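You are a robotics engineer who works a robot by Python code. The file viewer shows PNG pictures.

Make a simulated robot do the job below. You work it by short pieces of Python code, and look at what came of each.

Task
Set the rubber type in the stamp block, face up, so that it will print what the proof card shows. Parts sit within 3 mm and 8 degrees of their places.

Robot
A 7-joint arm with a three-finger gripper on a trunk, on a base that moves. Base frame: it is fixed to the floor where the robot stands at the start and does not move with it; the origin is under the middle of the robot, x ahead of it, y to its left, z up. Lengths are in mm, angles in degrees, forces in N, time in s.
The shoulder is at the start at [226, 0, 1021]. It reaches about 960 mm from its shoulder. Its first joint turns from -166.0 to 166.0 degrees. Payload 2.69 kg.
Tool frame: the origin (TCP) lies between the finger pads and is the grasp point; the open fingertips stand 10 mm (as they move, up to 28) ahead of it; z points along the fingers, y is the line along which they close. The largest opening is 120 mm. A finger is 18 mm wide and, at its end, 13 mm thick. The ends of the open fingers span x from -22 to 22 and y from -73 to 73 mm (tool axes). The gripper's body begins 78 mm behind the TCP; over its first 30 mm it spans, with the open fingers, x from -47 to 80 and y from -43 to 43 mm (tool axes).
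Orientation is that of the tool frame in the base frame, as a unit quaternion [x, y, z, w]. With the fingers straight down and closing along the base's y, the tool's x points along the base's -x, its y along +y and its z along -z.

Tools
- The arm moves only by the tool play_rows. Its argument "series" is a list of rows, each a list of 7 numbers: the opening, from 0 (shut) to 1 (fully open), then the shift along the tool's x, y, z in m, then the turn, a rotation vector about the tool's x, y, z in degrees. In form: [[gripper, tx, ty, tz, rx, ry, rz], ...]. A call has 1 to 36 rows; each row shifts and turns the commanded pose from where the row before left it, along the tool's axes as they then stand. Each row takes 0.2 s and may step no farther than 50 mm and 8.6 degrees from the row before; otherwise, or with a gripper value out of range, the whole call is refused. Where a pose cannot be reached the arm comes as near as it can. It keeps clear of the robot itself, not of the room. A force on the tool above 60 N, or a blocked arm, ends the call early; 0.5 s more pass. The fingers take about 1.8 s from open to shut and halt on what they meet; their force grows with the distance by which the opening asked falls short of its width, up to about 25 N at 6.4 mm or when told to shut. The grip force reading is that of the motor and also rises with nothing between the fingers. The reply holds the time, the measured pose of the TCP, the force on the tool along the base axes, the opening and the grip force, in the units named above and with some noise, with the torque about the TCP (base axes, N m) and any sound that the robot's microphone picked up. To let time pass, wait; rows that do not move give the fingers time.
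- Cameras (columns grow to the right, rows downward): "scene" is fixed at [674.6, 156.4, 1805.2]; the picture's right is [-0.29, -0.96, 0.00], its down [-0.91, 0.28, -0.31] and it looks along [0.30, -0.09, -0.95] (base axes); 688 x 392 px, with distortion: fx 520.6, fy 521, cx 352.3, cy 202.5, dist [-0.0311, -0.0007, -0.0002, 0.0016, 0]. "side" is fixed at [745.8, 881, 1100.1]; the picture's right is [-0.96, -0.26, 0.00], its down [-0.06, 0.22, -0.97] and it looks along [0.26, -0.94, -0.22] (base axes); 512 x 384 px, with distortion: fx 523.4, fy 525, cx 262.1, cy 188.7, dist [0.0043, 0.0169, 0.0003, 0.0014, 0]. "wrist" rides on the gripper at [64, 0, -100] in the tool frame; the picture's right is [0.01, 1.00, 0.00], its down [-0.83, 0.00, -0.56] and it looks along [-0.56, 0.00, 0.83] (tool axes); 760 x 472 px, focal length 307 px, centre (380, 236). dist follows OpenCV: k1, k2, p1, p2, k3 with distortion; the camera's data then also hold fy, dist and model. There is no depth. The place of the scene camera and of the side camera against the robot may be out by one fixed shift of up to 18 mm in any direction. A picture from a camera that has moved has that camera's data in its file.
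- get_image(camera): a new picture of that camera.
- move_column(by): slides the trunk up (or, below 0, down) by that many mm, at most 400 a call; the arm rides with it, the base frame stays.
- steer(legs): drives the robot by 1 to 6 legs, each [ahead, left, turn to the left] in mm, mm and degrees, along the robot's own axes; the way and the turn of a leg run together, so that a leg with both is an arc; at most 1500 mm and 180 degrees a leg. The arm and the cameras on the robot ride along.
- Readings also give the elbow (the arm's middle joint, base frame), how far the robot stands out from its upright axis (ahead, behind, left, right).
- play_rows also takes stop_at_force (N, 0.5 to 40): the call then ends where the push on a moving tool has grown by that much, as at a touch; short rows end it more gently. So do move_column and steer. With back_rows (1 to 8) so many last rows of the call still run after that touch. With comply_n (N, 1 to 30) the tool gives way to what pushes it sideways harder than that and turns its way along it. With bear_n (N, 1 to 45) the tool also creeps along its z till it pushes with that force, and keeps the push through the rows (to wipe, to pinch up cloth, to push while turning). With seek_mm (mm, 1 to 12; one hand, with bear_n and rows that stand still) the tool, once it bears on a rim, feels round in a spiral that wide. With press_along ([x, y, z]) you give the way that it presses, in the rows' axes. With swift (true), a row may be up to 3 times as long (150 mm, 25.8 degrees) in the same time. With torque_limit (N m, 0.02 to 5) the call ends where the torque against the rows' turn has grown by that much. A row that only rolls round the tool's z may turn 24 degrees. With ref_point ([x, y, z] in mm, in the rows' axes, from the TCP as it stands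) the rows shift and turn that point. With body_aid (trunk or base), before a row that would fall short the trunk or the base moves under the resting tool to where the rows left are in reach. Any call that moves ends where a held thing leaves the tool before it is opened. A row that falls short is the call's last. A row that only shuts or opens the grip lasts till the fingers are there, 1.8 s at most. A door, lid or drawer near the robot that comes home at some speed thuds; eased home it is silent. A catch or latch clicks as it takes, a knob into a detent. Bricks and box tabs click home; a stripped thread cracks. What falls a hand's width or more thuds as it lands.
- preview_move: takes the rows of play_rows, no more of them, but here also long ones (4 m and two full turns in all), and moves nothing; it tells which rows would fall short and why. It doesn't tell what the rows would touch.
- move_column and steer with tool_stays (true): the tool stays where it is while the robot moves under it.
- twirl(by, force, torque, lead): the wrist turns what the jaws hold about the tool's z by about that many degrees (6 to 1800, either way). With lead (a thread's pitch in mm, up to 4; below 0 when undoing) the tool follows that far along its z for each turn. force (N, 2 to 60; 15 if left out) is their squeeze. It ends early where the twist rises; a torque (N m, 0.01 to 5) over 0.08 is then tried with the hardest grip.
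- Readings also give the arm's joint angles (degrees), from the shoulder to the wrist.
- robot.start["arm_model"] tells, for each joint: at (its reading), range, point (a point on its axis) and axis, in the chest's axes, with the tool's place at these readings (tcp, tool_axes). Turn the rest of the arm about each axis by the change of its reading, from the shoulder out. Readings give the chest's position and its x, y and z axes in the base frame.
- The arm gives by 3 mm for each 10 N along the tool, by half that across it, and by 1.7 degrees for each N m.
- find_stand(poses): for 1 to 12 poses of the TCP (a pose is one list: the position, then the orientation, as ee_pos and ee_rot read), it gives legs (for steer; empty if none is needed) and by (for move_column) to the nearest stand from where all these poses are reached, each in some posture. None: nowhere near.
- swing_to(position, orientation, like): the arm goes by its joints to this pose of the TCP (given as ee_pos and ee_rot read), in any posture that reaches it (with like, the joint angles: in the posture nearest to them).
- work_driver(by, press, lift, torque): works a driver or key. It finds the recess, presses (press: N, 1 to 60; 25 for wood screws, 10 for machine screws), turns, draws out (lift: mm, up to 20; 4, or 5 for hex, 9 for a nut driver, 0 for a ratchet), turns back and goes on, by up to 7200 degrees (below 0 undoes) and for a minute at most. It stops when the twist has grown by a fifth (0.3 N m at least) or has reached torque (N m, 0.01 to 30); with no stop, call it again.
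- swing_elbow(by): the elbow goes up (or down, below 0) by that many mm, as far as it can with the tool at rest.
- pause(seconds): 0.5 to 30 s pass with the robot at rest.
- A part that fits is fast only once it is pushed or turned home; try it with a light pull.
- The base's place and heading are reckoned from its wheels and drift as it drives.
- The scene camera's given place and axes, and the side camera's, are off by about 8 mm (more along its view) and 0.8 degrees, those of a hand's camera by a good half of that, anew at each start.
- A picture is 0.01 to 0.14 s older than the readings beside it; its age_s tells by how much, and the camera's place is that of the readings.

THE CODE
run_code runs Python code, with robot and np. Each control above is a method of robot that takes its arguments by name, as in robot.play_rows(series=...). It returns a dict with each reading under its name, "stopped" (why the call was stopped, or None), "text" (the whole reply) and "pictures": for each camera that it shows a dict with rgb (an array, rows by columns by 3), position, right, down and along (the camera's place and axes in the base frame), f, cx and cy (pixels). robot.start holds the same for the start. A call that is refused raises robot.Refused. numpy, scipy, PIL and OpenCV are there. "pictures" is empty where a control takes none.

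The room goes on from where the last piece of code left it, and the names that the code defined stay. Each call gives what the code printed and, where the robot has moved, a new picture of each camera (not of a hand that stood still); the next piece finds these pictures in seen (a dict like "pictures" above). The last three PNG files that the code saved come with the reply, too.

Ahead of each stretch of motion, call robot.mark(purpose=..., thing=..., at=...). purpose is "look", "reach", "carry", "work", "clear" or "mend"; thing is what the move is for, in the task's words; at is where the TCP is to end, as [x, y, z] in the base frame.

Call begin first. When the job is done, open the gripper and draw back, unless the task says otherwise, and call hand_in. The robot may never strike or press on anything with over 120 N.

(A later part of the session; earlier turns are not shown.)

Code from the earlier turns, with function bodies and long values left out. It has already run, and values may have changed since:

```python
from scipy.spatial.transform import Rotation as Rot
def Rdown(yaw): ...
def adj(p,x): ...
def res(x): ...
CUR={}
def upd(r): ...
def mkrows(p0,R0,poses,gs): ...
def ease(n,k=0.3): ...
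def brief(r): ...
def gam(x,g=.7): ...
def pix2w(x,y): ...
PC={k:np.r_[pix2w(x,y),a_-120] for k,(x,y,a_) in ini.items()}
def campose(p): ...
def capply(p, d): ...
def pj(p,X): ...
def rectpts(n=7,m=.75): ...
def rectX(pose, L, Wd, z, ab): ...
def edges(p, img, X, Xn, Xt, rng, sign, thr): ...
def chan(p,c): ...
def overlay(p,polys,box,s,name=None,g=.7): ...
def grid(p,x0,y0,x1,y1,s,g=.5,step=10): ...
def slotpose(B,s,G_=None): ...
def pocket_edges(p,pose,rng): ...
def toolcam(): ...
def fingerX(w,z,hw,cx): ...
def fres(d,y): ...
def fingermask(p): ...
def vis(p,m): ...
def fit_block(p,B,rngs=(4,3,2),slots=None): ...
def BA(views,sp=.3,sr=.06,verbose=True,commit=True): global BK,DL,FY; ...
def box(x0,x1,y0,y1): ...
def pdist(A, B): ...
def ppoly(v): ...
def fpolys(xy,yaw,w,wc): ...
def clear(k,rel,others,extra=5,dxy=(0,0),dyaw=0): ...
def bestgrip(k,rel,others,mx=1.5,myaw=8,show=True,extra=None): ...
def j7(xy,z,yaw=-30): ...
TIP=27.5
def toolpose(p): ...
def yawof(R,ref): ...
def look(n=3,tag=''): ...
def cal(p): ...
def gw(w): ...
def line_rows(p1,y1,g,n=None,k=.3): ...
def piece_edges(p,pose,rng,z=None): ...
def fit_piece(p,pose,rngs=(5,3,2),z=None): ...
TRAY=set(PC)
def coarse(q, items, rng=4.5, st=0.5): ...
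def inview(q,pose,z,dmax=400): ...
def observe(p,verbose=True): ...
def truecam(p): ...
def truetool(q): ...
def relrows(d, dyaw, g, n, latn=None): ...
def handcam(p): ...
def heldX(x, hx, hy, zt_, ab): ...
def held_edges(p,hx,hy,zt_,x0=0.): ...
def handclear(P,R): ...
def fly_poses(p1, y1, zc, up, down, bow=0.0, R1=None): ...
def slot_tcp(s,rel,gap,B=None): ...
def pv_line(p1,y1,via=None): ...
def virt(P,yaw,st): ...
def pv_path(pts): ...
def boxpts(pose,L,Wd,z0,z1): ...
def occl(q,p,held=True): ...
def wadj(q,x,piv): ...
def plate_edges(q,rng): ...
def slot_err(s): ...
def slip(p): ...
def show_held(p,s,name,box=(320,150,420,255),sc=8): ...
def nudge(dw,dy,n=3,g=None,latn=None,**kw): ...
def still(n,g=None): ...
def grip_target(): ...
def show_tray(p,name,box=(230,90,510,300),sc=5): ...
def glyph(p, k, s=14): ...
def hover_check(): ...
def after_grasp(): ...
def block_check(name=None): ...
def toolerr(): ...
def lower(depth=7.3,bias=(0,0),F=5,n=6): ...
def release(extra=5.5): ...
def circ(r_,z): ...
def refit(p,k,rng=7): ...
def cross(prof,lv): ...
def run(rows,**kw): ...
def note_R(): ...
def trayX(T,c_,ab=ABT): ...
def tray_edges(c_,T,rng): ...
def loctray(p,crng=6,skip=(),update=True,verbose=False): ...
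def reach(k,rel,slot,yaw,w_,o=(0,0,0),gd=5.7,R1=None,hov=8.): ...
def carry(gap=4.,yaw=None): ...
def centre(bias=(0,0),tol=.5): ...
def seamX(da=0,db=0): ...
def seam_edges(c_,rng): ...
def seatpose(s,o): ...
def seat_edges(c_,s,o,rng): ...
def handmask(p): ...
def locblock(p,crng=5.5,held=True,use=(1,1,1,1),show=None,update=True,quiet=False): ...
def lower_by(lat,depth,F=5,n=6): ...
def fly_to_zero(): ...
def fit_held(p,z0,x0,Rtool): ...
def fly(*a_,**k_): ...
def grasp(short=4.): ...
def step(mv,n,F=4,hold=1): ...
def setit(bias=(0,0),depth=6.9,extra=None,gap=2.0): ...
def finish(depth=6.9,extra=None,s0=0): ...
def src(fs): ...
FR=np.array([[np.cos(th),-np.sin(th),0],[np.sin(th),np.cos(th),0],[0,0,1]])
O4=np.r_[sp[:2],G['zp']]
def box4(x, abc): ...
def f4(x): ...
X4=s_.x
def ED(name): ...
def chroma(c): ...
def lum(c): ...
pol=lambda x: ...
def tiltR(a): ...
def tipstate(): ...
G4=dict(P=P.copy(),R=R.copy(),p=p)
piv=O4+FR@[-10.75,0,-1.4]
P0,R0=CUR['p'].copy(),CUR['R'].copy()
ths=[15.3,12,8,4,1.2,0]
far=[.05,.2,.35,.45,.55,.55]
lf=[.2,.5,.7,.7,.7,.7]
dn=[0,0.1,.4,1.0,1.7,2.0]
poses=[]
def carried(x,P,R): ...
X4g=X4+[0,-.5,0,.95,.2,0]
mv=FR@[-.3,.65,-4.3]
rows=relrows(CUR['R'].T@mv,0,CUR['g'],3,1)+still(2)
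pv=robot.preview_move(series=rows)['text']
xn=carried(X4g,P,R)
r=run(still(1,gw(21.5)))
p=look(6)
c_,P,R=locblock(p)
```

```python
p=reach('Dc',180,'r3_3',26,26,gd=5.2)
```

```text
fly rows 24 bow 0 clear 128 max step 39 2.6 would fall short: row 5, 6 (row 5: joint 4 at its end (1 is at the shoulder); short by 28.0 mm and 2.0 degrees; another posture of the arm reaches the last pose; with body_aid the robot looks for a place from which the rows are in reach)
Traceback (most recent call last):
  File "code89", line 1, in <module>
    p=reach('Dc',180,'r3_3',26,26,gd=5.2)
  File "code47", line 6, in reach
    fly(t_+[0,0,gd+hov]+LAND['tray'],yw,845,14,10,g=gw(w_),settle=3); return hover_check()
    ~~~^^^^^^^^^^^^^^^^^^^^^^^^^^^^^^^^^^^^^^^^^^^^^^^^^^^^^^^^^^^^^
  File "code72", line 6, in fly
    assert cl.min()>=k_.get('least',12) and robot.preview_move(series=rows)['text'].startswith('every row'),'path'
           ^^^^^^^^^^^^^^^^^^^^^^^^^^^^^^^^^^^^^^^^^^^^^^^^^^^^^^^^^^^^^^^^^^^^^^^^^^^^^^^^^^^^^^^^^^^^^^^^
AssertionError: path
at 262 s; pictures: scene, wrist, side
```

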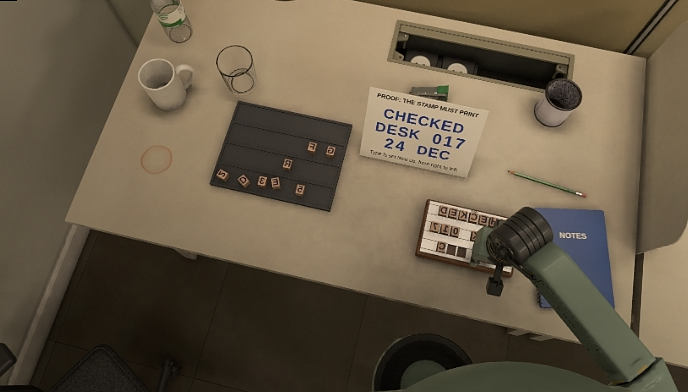

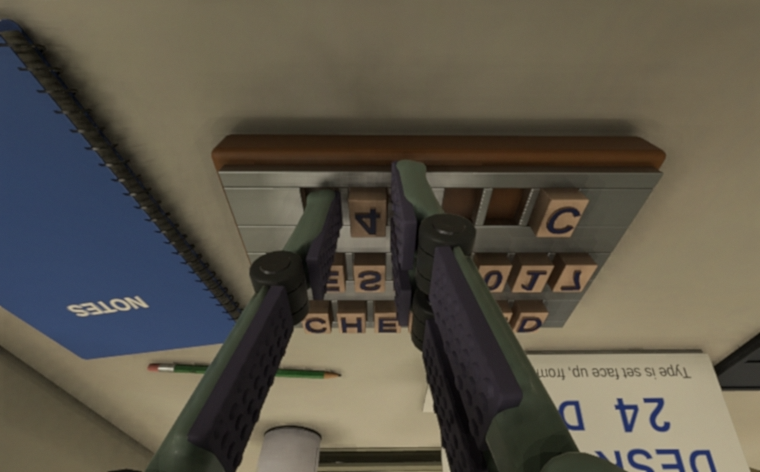

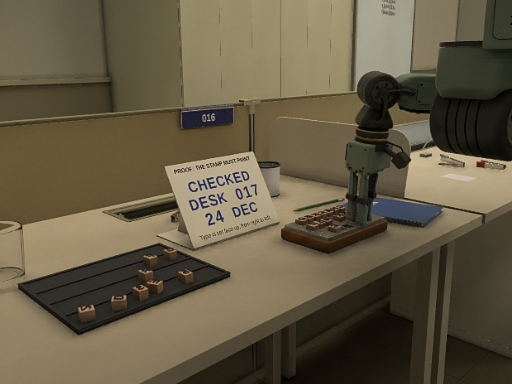

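```python
_fp_old=fly_poses
def fly_poses(p1,y1,zc,up,down,bow=0.,R1=None):
    ps=_fp_old(p1,y1,zc,up,down,bow,R1); y0=CUR['yaw']; E0=Rot.from_matrix(CUR['R']@Rdown(y0).T).as_rotvec()
    if np.degrees(np.linalg.norm(E0))<2: return ps
    out=[]; tip0=CUR['R']@[0,0,TIP]; yw=y0
    for i,(P,R) in enumerate(ps):
        k=[.8,.35,0][min(i,2)]; yw=yawof(R,yw); Rn=Rot.from_rotvec(E0*k).as_matrix()@Rdown(yw)
        sh=(tip0-Rn@[0,0,TIP])*[1,1,0]*max(0,min(1,(len(ps)-4-i)/(len(ps)-8)))
        out.append((P+sh,Rn))
    return out
p=reach('Dc',180,'r3_3',26,26,gd=5.2)
```

```text
fly rows 24 bow 0 clear 128 max step 39 2.6 every row is in reach
{'t': 266.7, 'stopped': None, 'ee_pos': [1131.6, 256.7, 809.4], 'wrist_force': [-0.2, 0.3, 0.2], 'grip_width': 26.7, 'gripper_force': 0.0, 'joint angles': [14.4, 102.6, -97.4, 97.8, -78.4, 80.8, -46.3], 'elbow': [973.5, -65.3, 1093.6]}
tray fit: corr [-0.71  0.33  0.31  0.08  0.06 -0.04] sd [0.15 0.14 0.28] rim 36 0.13 pieces {'Dc': 0.2, '2': 0.1}
to grasp (tool axes) [-2.64 -0.02 15.68] turn 0.05 seen True lean [0.11 0.41]
clearances {'Dc': 3.3}
at 267 s; pictures: scene, wrist, side, a.png
```

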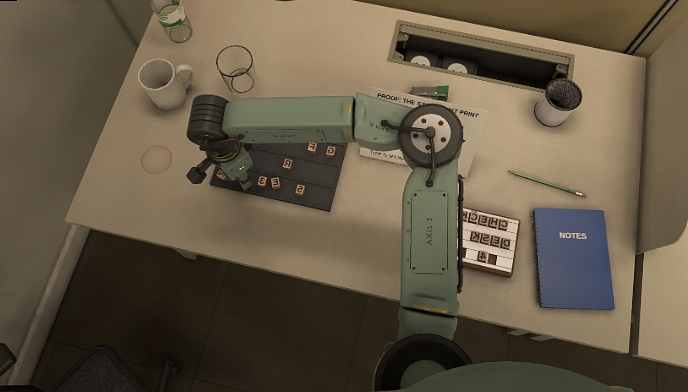

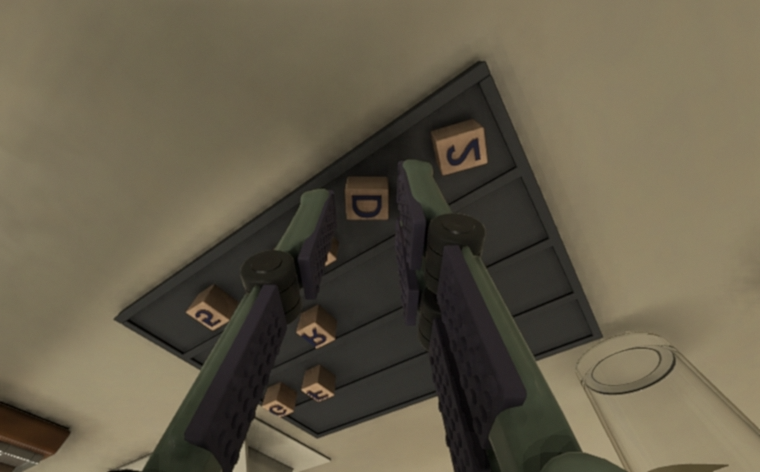

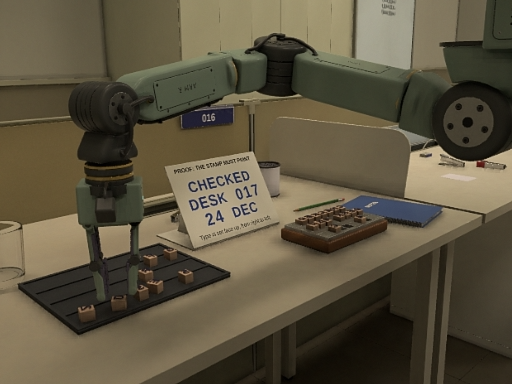

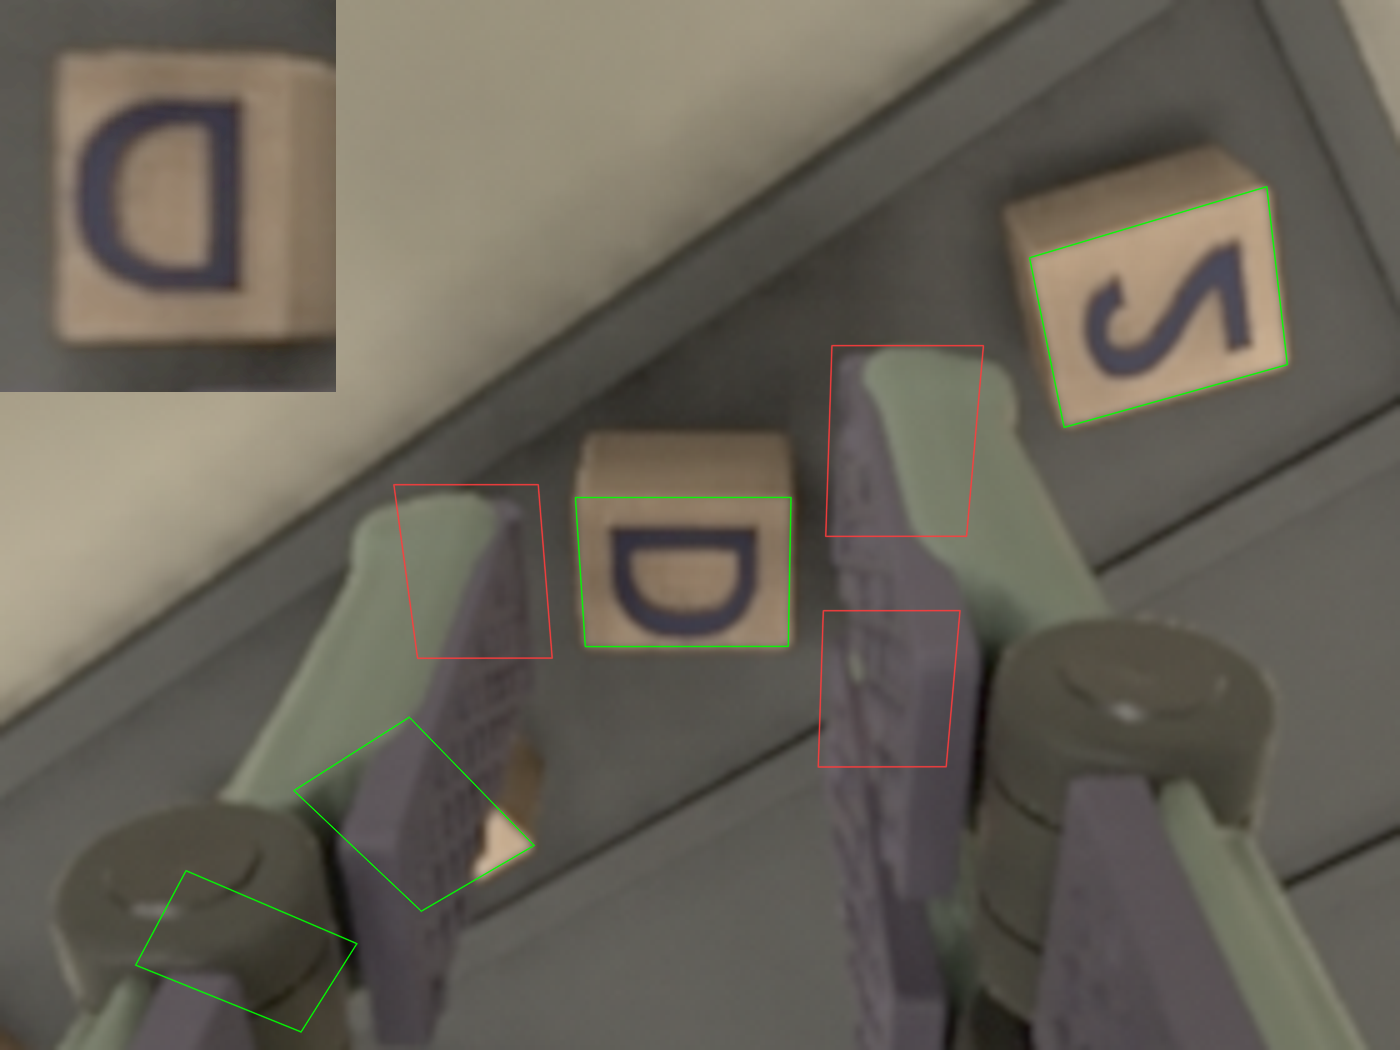

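```python
grasp(); p=carry(gap=9,yaw=-210); print(toolerr())
```

```text
{'t': 268.7, 'stopped': None, 'ee_pos': [1132.5, 253.1, 792.2], 'wrist_force': [-0.6, 0.4, 0.3], 'grip_width': 20.3, 'gripper_force': 12.2, 'joint angles': [14.6, 101.5, -98.7, 98.1, -79.7, 79.7, -46.3], 'elbow': [973.8, -69.3, 1083.5]}
tray fit: corr [-0.6   0.7   0.37  0.06 -0.01  0.06] sd [0.15 0.13 0.29] rim 41 0.10 pieces {'2': 0.1}
held x,turn [ 0.84 -0.47] expected x 0.42 z 22.42 tilt -0.32 edge resid [(0.13, 9), (0.97, 5), (0.65, 9)]
piece was at [ 0.42  1.12 22.42]
descent error (base) [-0.59 -0.97  0.11]
fly rows 36 bow 0 clear 125 max step 21 8.3 every row is in reach
{'t': 276.9, 'stopped': None, 'ee_pos': [850.8, -135.7, 825.9], 'wrist_force': [0.4, 0.5, 0.0], 'grip_width': 20.3, 'gripper_force': 11.8, 'joint angles': [104.8, 106.7, -86.5, 144.4, -77.3, 78.3, 147.0], 'elbow': [520.3, -262.6, 1127.9]}
block fit: corr [-1.43  1.96 -0.81] sd [0.11 0.12 0.21] pockets/plate/seams/set [(28, 0.41), (8, 0.2), (12, 0.37), (181, 0.21)]
to pocket (tool x,y,down) [2.44 0.9  7.04] turn 0.10 lean [ 0.14 -0.08]
glyph shift px [-0.02  0.05] match 0.99
[2.44 0.9  7.04]
at 277 s; pictures: scene, wrist, side, a.png
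```

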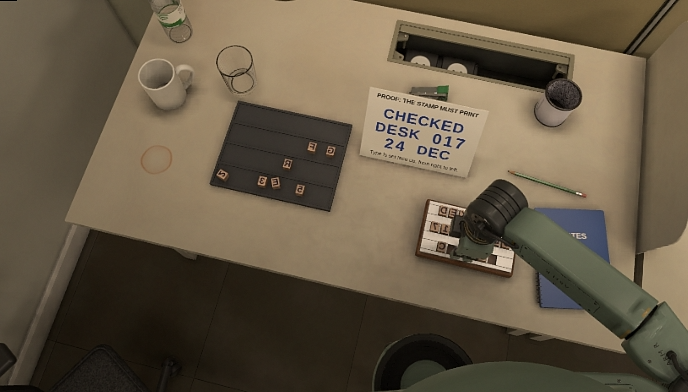

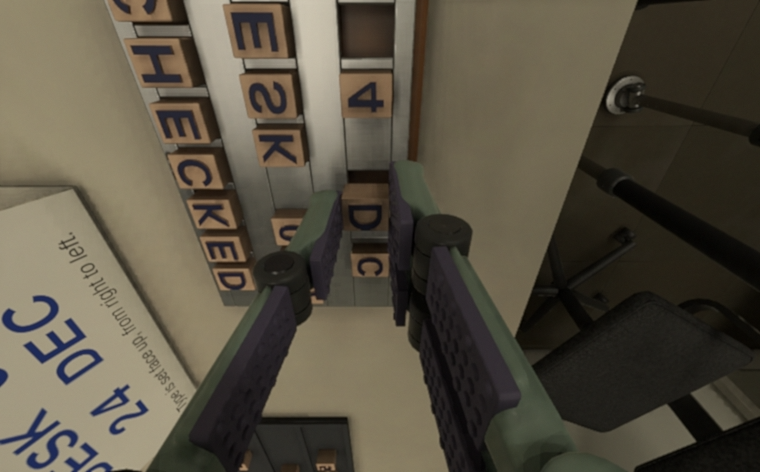

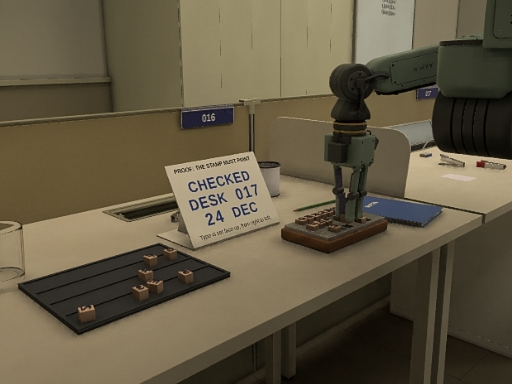

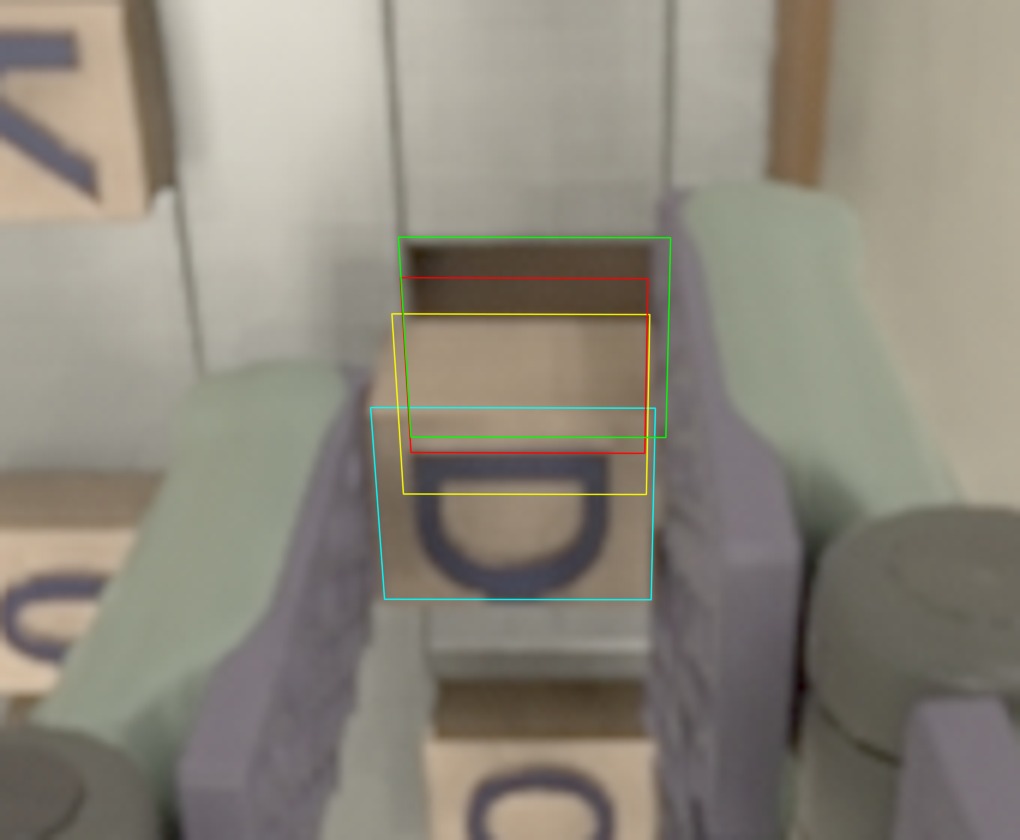

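```python
setit((.15,.1))
```

```text
block fit: corr [-1.35  1.38  0.2 ] sd [0.1  0.1  0.16] pockets/plate/seams/set [(35, 0.45), (8, 0.69), (13, 0.41), (191, 0.27)]
to pocket (tool x,y,down) [-0.15 -0.64  1.55] turn 0.06 lean [0.1  0.06]
glyph shift px [-0.03 -0.03] match 0.99
asked [2.34 1.   5.04] then [-0.15 -0.33]
{'t': 279.2, 'stopped': None, 'ee_pos': [849.4, -136.3, 815.7], 'wrist_force': [0.9, -0.3, -0.2], 'grip_width': 20.3, 'gripper_force': 11.5, 'joint angles': [105.0, 106.2, -88.3, 144.6, -79.2, 77.6, 146.8], 'elbow': [517.3, -263.5, 1122.0]}
block fit: corr [-1.5   1.79  0.44] sd [0.09 0.08 0.15] pockets/plate/seams/set [(38, 0.41), (8, 0.63), (10, 0.44), (196, 0.24)]
to pocket (tool x,y,down) [-0.63 -0.   -2.78] turn 0.11 lean [ 0.27 -0.06]
glyph shift px [-0.02 -0.07] match 0.99
{'t': 280.3, 'stopped': None, 'ee_pos': [850.3, -136.9, 812.2], 'wrist_force': [0.5, 0.4, -0.5], 'grip_width': 20.3, 'gripper_force': 12.1, 'joint angles': [104.7, 106.1, -89.1, 144.6, -79.8, 77.4, 147.1], 'elbow': [519.3, -265.4, 1119.4]}
block fit: corr [-1.    2.1  -0.85] sd [0.09 0.08 0.15] pockets/plate/seams/set [(38, 0.51), (8, 0.6), (10, 0.37), (187, 0.2)]
to pocket (tool x,y,down) [-0.15  0.37 -6.11] turn 0.11 lean [ 0.07 -0.02]
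glyph shift px [-0.   -0.13] match 0.99
released 24.4 [-0.2, -0.1, 0.0] None
block fit: corr [-1.14  2.04 -0.74] sd [0.08 0.08 0.15] pockets/plate/seams/set [(40, 0.42), (8, 0.52), (14, 0.41), (188, 0.21)]
to pocket (tool x,y,down) [-0.23  0.22 -5.98] turn 0.04 lean [ 0.17 -0.01]
glyph shift px [ 0.26 -2.26] match 0.98
at 281 s; pictures: scene, wrist, side, b.png, c.png
```

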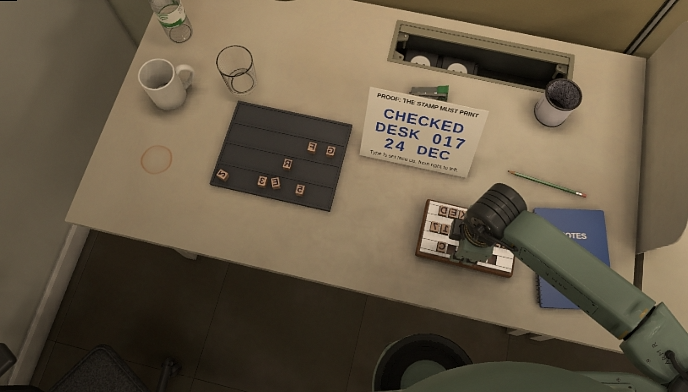

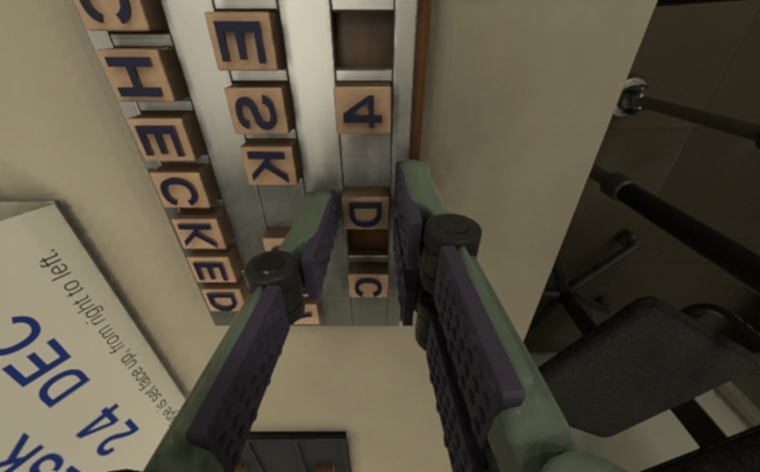

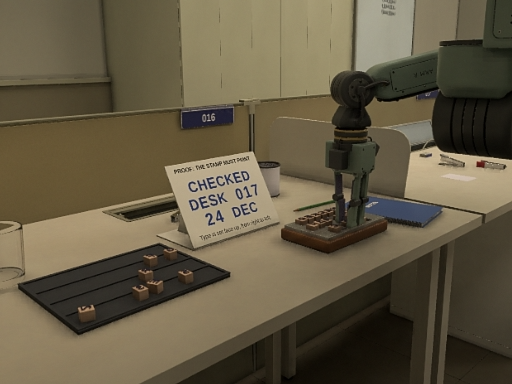

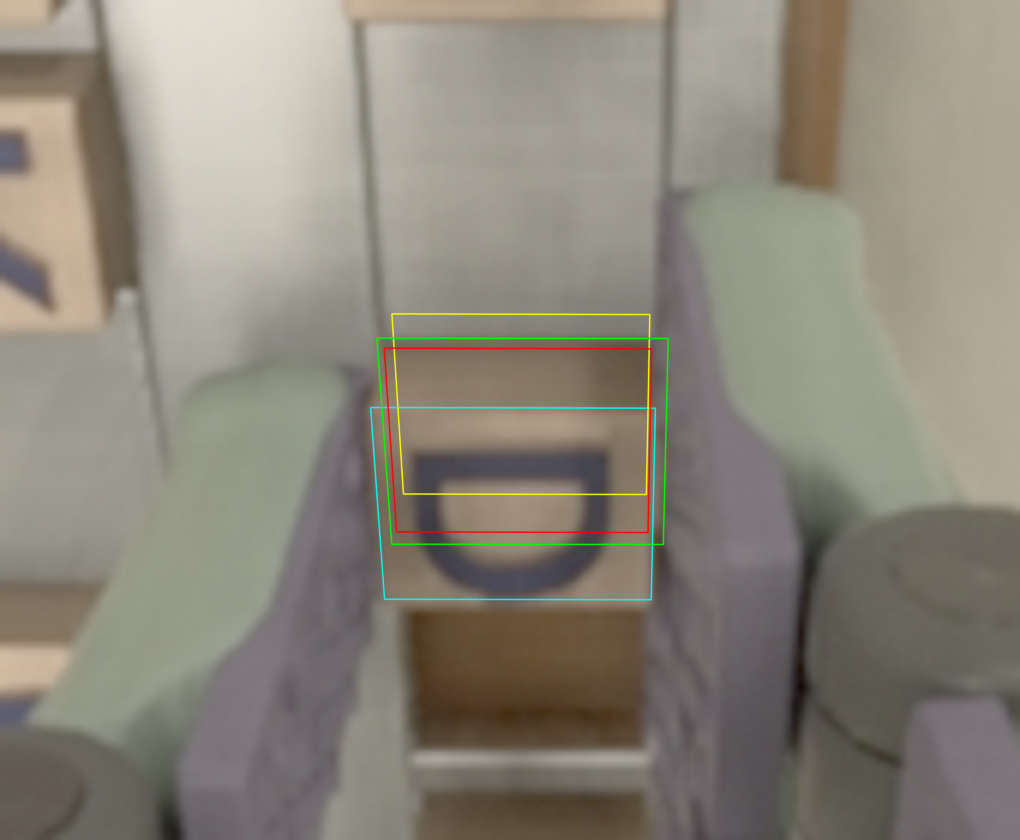

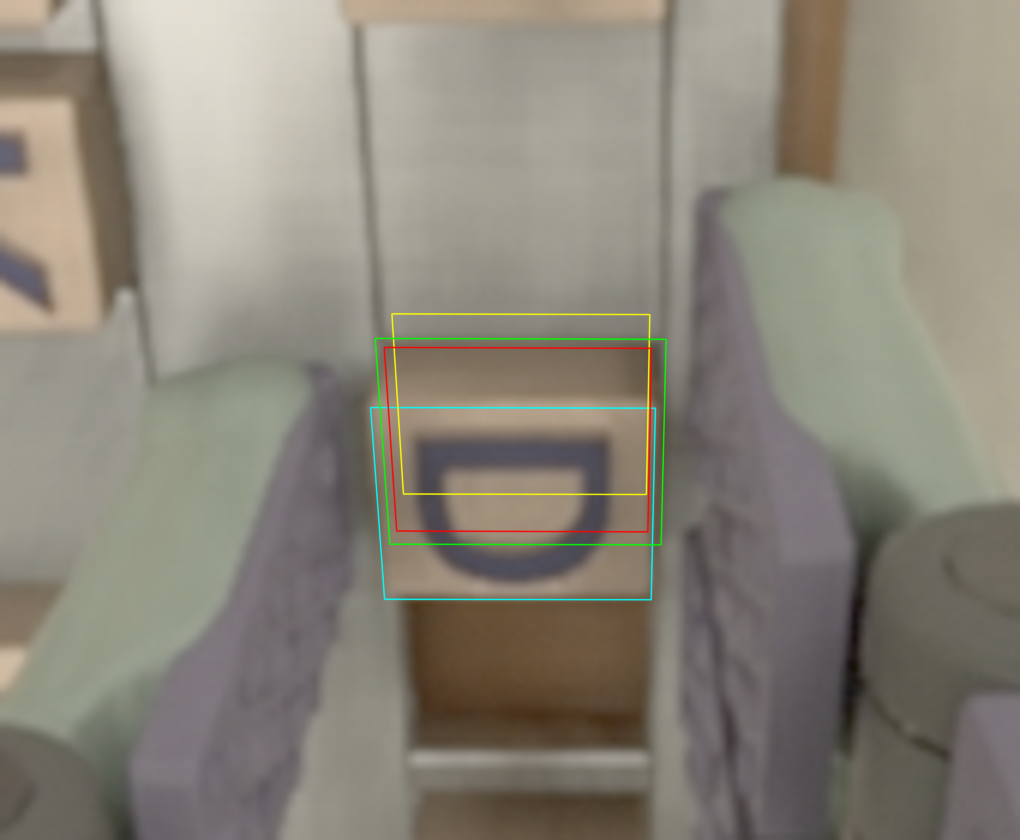

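```python
p=reach('Ec',180,'r3_4',-185,26,gd=5.2)
```

```text
fly rows 20 bow 0 clear 115 max step 41 2.4 every row is in reach
{'t': 285.0, 'stopped': None, 'ee_pos': [1109.8, 187.4, 807.1], 'wrist_force': [0.8, -0.4, -0.6], 'grip_width': 26.2, 'gripper_force': 0.2, 'joint angles': [25.4, 106.1, -98.8, 107.4, -77.2, 76.9, 163.1], 'elbow': [940.1, -124.4, 1116.1]}
tray fit: corr [-1.18 -0.02 -0.26 -0.13  0.55  0.07] sd [0.13 0.17 0.24] rim 27 0.82 pieces {'5': 0.1, 'Ec': 0.1, 'R': 0.2, '3': 0.2}
to grasp (tool axes) [-0.71  1.49 13.39] turn -0.35 seen True lean [-0.24 -0.06]
clearances {'Ec': 3.1}
at 285 s; pictures: scene, wrist, side, a.png
```

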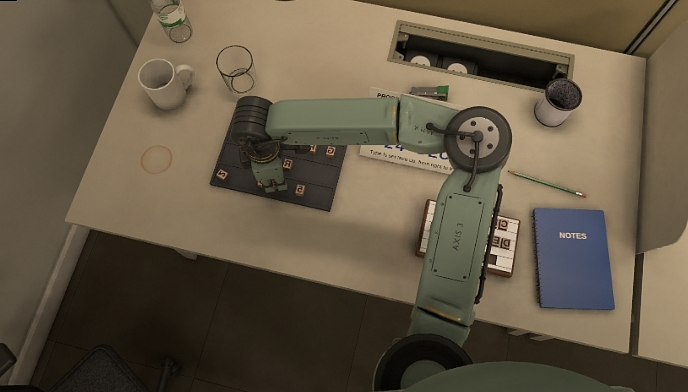

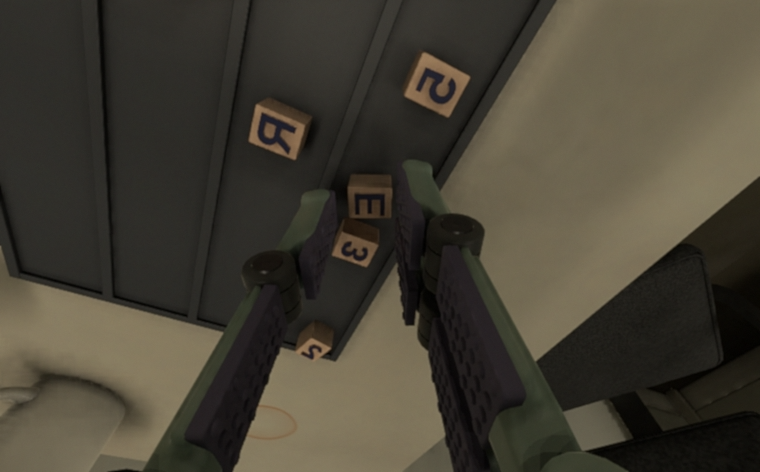

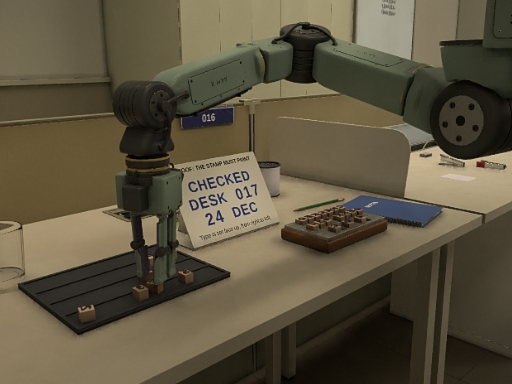

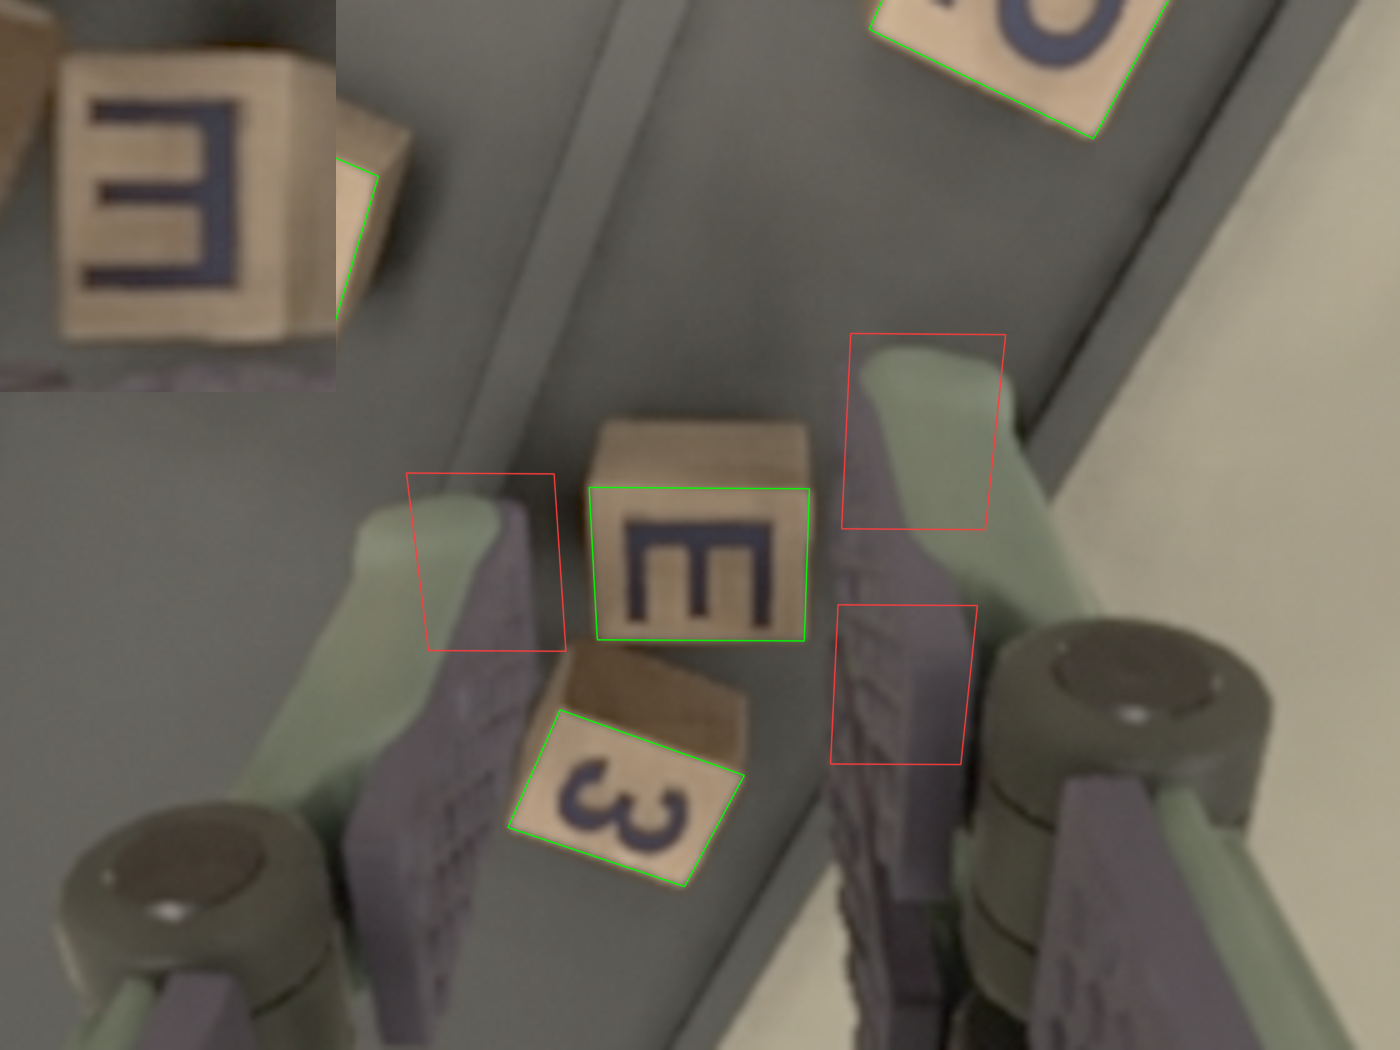

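```python
grasp(); p=carry(gap=11,yaw=-210); print(toolerr())
```

```text
{'t': 287.0, 'stopped': None, 'ee_pos': [1107.3, 187.7, 794.8], 'wrist_force': [0.3, 0.8, 0.7], 'grip_width': 19.9, 'gripper_force': 11.7, 'joint angles': [25.2, 105.3, -100.0, 107.9, -78.3, 75.9, 164.2], 'elbow': [943.0, -126.3, 1111.4]}
tray fit: corr [-1.19 -0.68  0.23 -0.23  0.59  0.02] sd [0.13 0.17 0.22] rim 27 0.63 pieces {'5': 0.0, 'R': 0.2, '3': 0.2}
held x,turn [-0.15  1.33] expected x -0.37 z 22.90 tilt -0.17 edge resid [(0.01, 9), (0.05, 9), (0.44, 9)]
piece was at [-0.37 -0.99 22.9 ]
descent error (base) [-0.63 -0.16  0.61]
fly rows 20 bow 0 clear 117 max step 39 2.4 every row is in reach
{'t': 291.1, 'stopped': None, 'ee_pos': [859.6, -119.0, 829.6], 'wrist_force': [0.0, 0.2, -0.7], 'grip_width': 19.9, 'gripper_force': 12.0, 'joint angles': [102.1, 106.8, -85.6, 145.3, -76.9, 78.3, 150.8], 'elbow': [534.1, -268.8, 1127.5]}
block fit: corr [-1.11  0.9   0.17] sd [0.16 0.17 0.26] pockets/plate/seams/set [0, (7, 0.16), (17, 0.32), (160, 0.14)]
to pocket (tool x,y,down) [ 0.87 -0.85 10.31] turn 0.27 lean [0.42 0.02]
glyph shift px [0.13 0.5 ] match 0.98
[ 0.87 -0.85 10.31]
at 291 s; pictures: scene, wrist, side, a.png
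```

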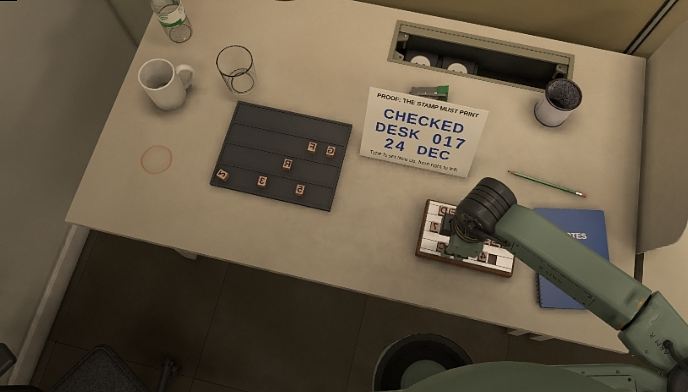

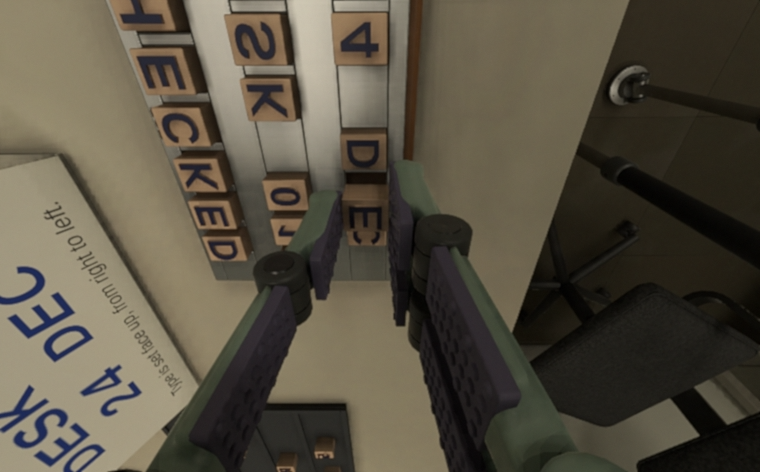

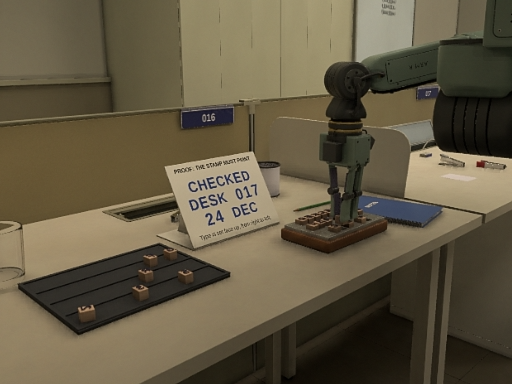

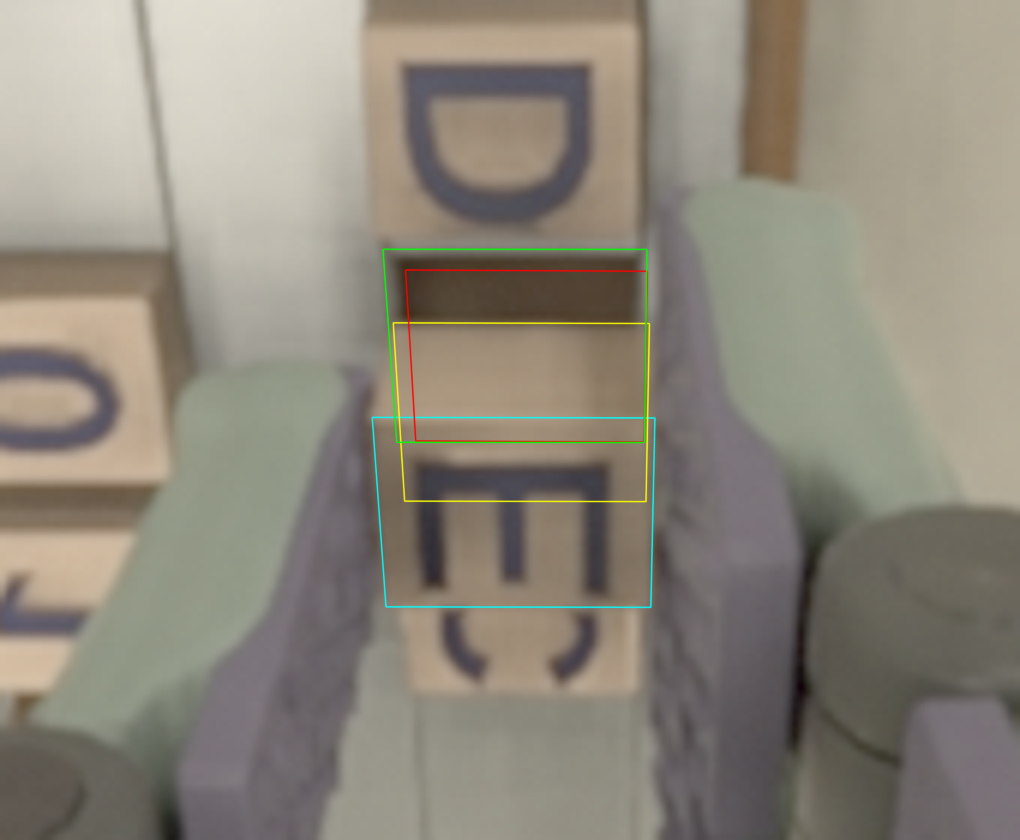

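```python
print({k:np.round(v,2) for k,v in p['seat'].items() if k[:2]=='r3'}); setit((.1,.2))
```

```text
{'r3_1': array([0.26, 0.02, 0.19]), 'r3_3': array([ 0.28, -0.18,  0.45])}
block fit: corr [-0.86  1.45  0.07] sd [0.15 0.16 0.24] pockets/plate/seams/set [0, (7, 0.15), (16, 0.3), (174, 0.2)]
to pocket (tool x,y,down) [0.34 0.16 2.31] turn 0.26 lean [0.41 0.  ]
glyph shift px [0.14 0.48] match 0.97
asked [ 0.72 -0.65  8.31] then [0.12 0.22]
{'t': 293.4, 'stopped': None, 'ee_pos': [859.5, -120.5, 817.4], 'wrist_force': [-0.4, 0.6, -0.2], 'grip_width': 19.9, 'gripper_force': 12.1, 'joint angles': [101.5, 106.2, -88.4, 145.3, -79.3, 77.3, 151.2], 'elbow': [539.3, -272.6, 1123.6]}
block fit: corr [-2.55  1.6  -0.46] sd [0.14 0.15 0.24] pockets/plate/seams/set [0, (7, 0.21), (16, 0.37), (176, 0.25)]
to pocket (tool x,y,down) [ 0.13  0.21 -2.5 ] turn 0.22 lean [0.37 0.19]
glyph shift px [0.13 0.34] match 0.97
{'t': 294.6, 'stopped': "stopped in row 4: the force on the tool changed by as much as was asked; the commanded pose now lies on the row's line, as far along as the tool got", 'ee_pos': [859.3, -121.5, 815.8], 'wrist_force': [-1.1, 0.6, 0.4], 'grip_width': 19.9, 'gripper_force': 11.7, 'joint angles': [101.5, 106.2, -88.5, 145.4, -79.5, 77.1, 151.3], 'elbow': [539.3, -272.6, 1123.6]}
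block fit: corr [-0.49  2.16 -0.45] sd [0.14 0.16 0.23] pockets/plate/seams/set [0, (7, 0.28), (16, 0.32), (170, 0.23)]
to pocket (tool x,y,down) [ 0.13  0.06 -3.39] turn 0.23 lean [ 0.44 -0.04]
glyph shift px [0.13 0.36] match 0.98
Traceback (most recent call last):
  File "code95", line 1, in <module>
    print({k:np.round(v,2) for k,v in p['seat'].items() if k[:2]=='r3'}); setit((.1,.2))
                                                                          ~~~~~^^^^^^^^^
  File "code75", line 18, in setit
    finish(depth,extra,s0)
    ~~~~~~^^^^^^^^^^^^^^^^
  File "code75", line 21, in finish
    assert -toolerr()[2]>4 and np.abs(JOB['slip']-s0).max()<1.,'not home'
           ^^^^^^^^^^^^^^^^^^^^^^^^^^^^^^^^^^^^^^^^^^^^^^^^^^^
AssertionError: not home
at 295 s; pictures: scene, wrist, side, b.png
```

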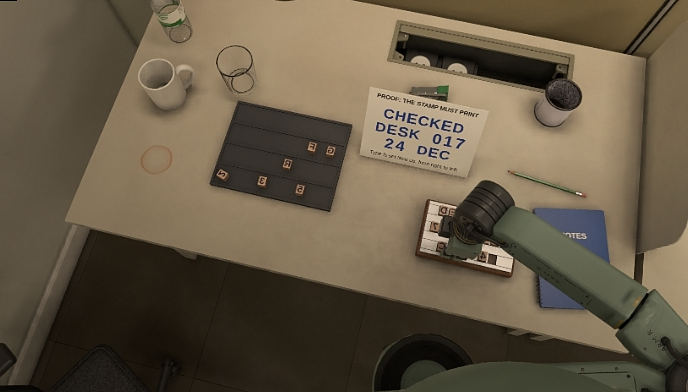

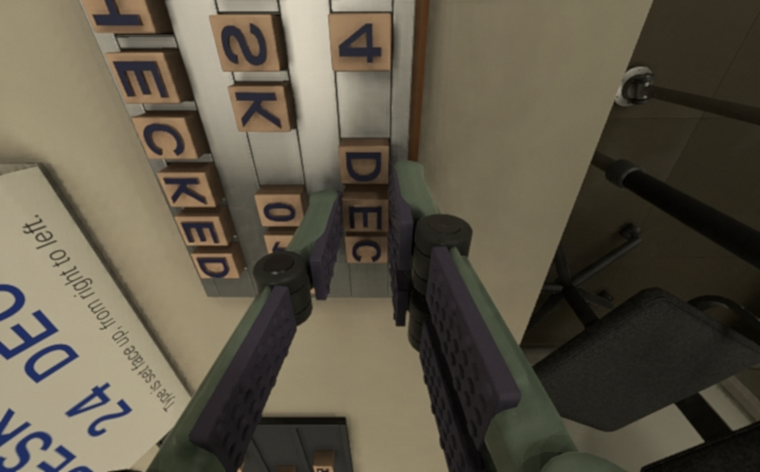

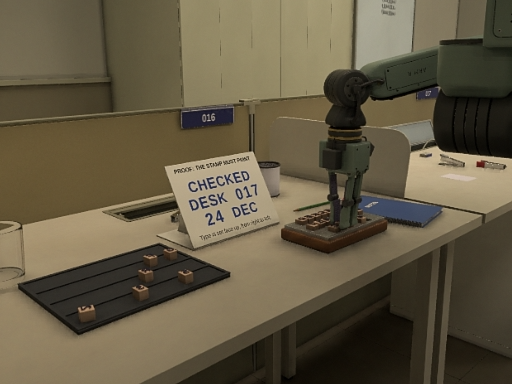

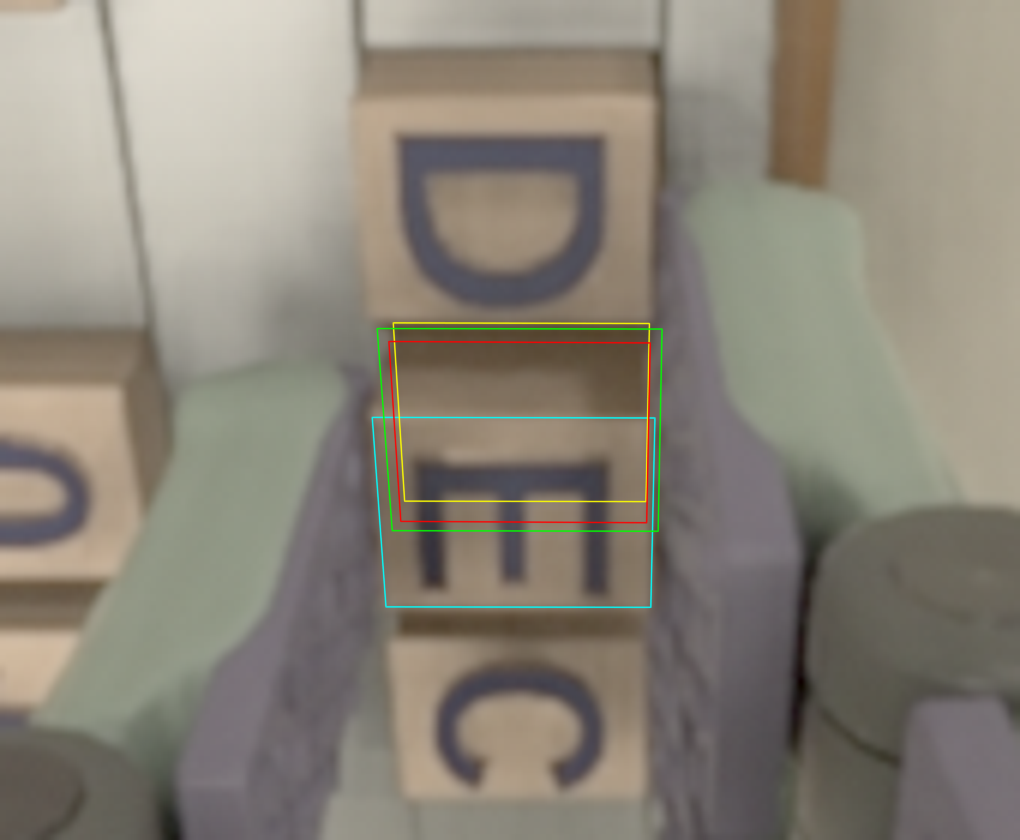

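```python
release(3.8)
p=look(6); c_,P,R=locblock(p,show=((290,110,450,290),6,'a.png')); print({k:np.round(v,2) for k,v in p['seat'].items() if k[:2]=='r3'})
```

```text
released 24.8 [0.3, 0.4, 0.5] None
block fit: corr [-0.62  1.94 -0.37] sd [0.14 0.17 0.22] pockets/plate/seams/set [0, (7, 0.31), (20, 0.28), (152, 0.23)]
to pocket (tool x,y,down) [-0.11  0.02 -3.21] turn 0.16 lean [0.41 0.03]
glyph shift px [ 0.23 -3.91] match 0.97
block fit: corr [-0.65  1.89 -0.35] sd [0.13 0.16 0.21] pockets/plate/seams/set [0, (7, 0.32), (20, 0.27), (201, 0.23)]
{'r3_1': array([0.25, 0.  , 0.12]), 'r3_5': array([0.33, 0.21, 0.39]), 'r3_3': array([ 0.35, -0.44,  0.04]), 'r3_4': array([0.15, 0.22, 0.4 ])}
at 295 s; pictures: scene, wrist, side, c.png, a.png
```

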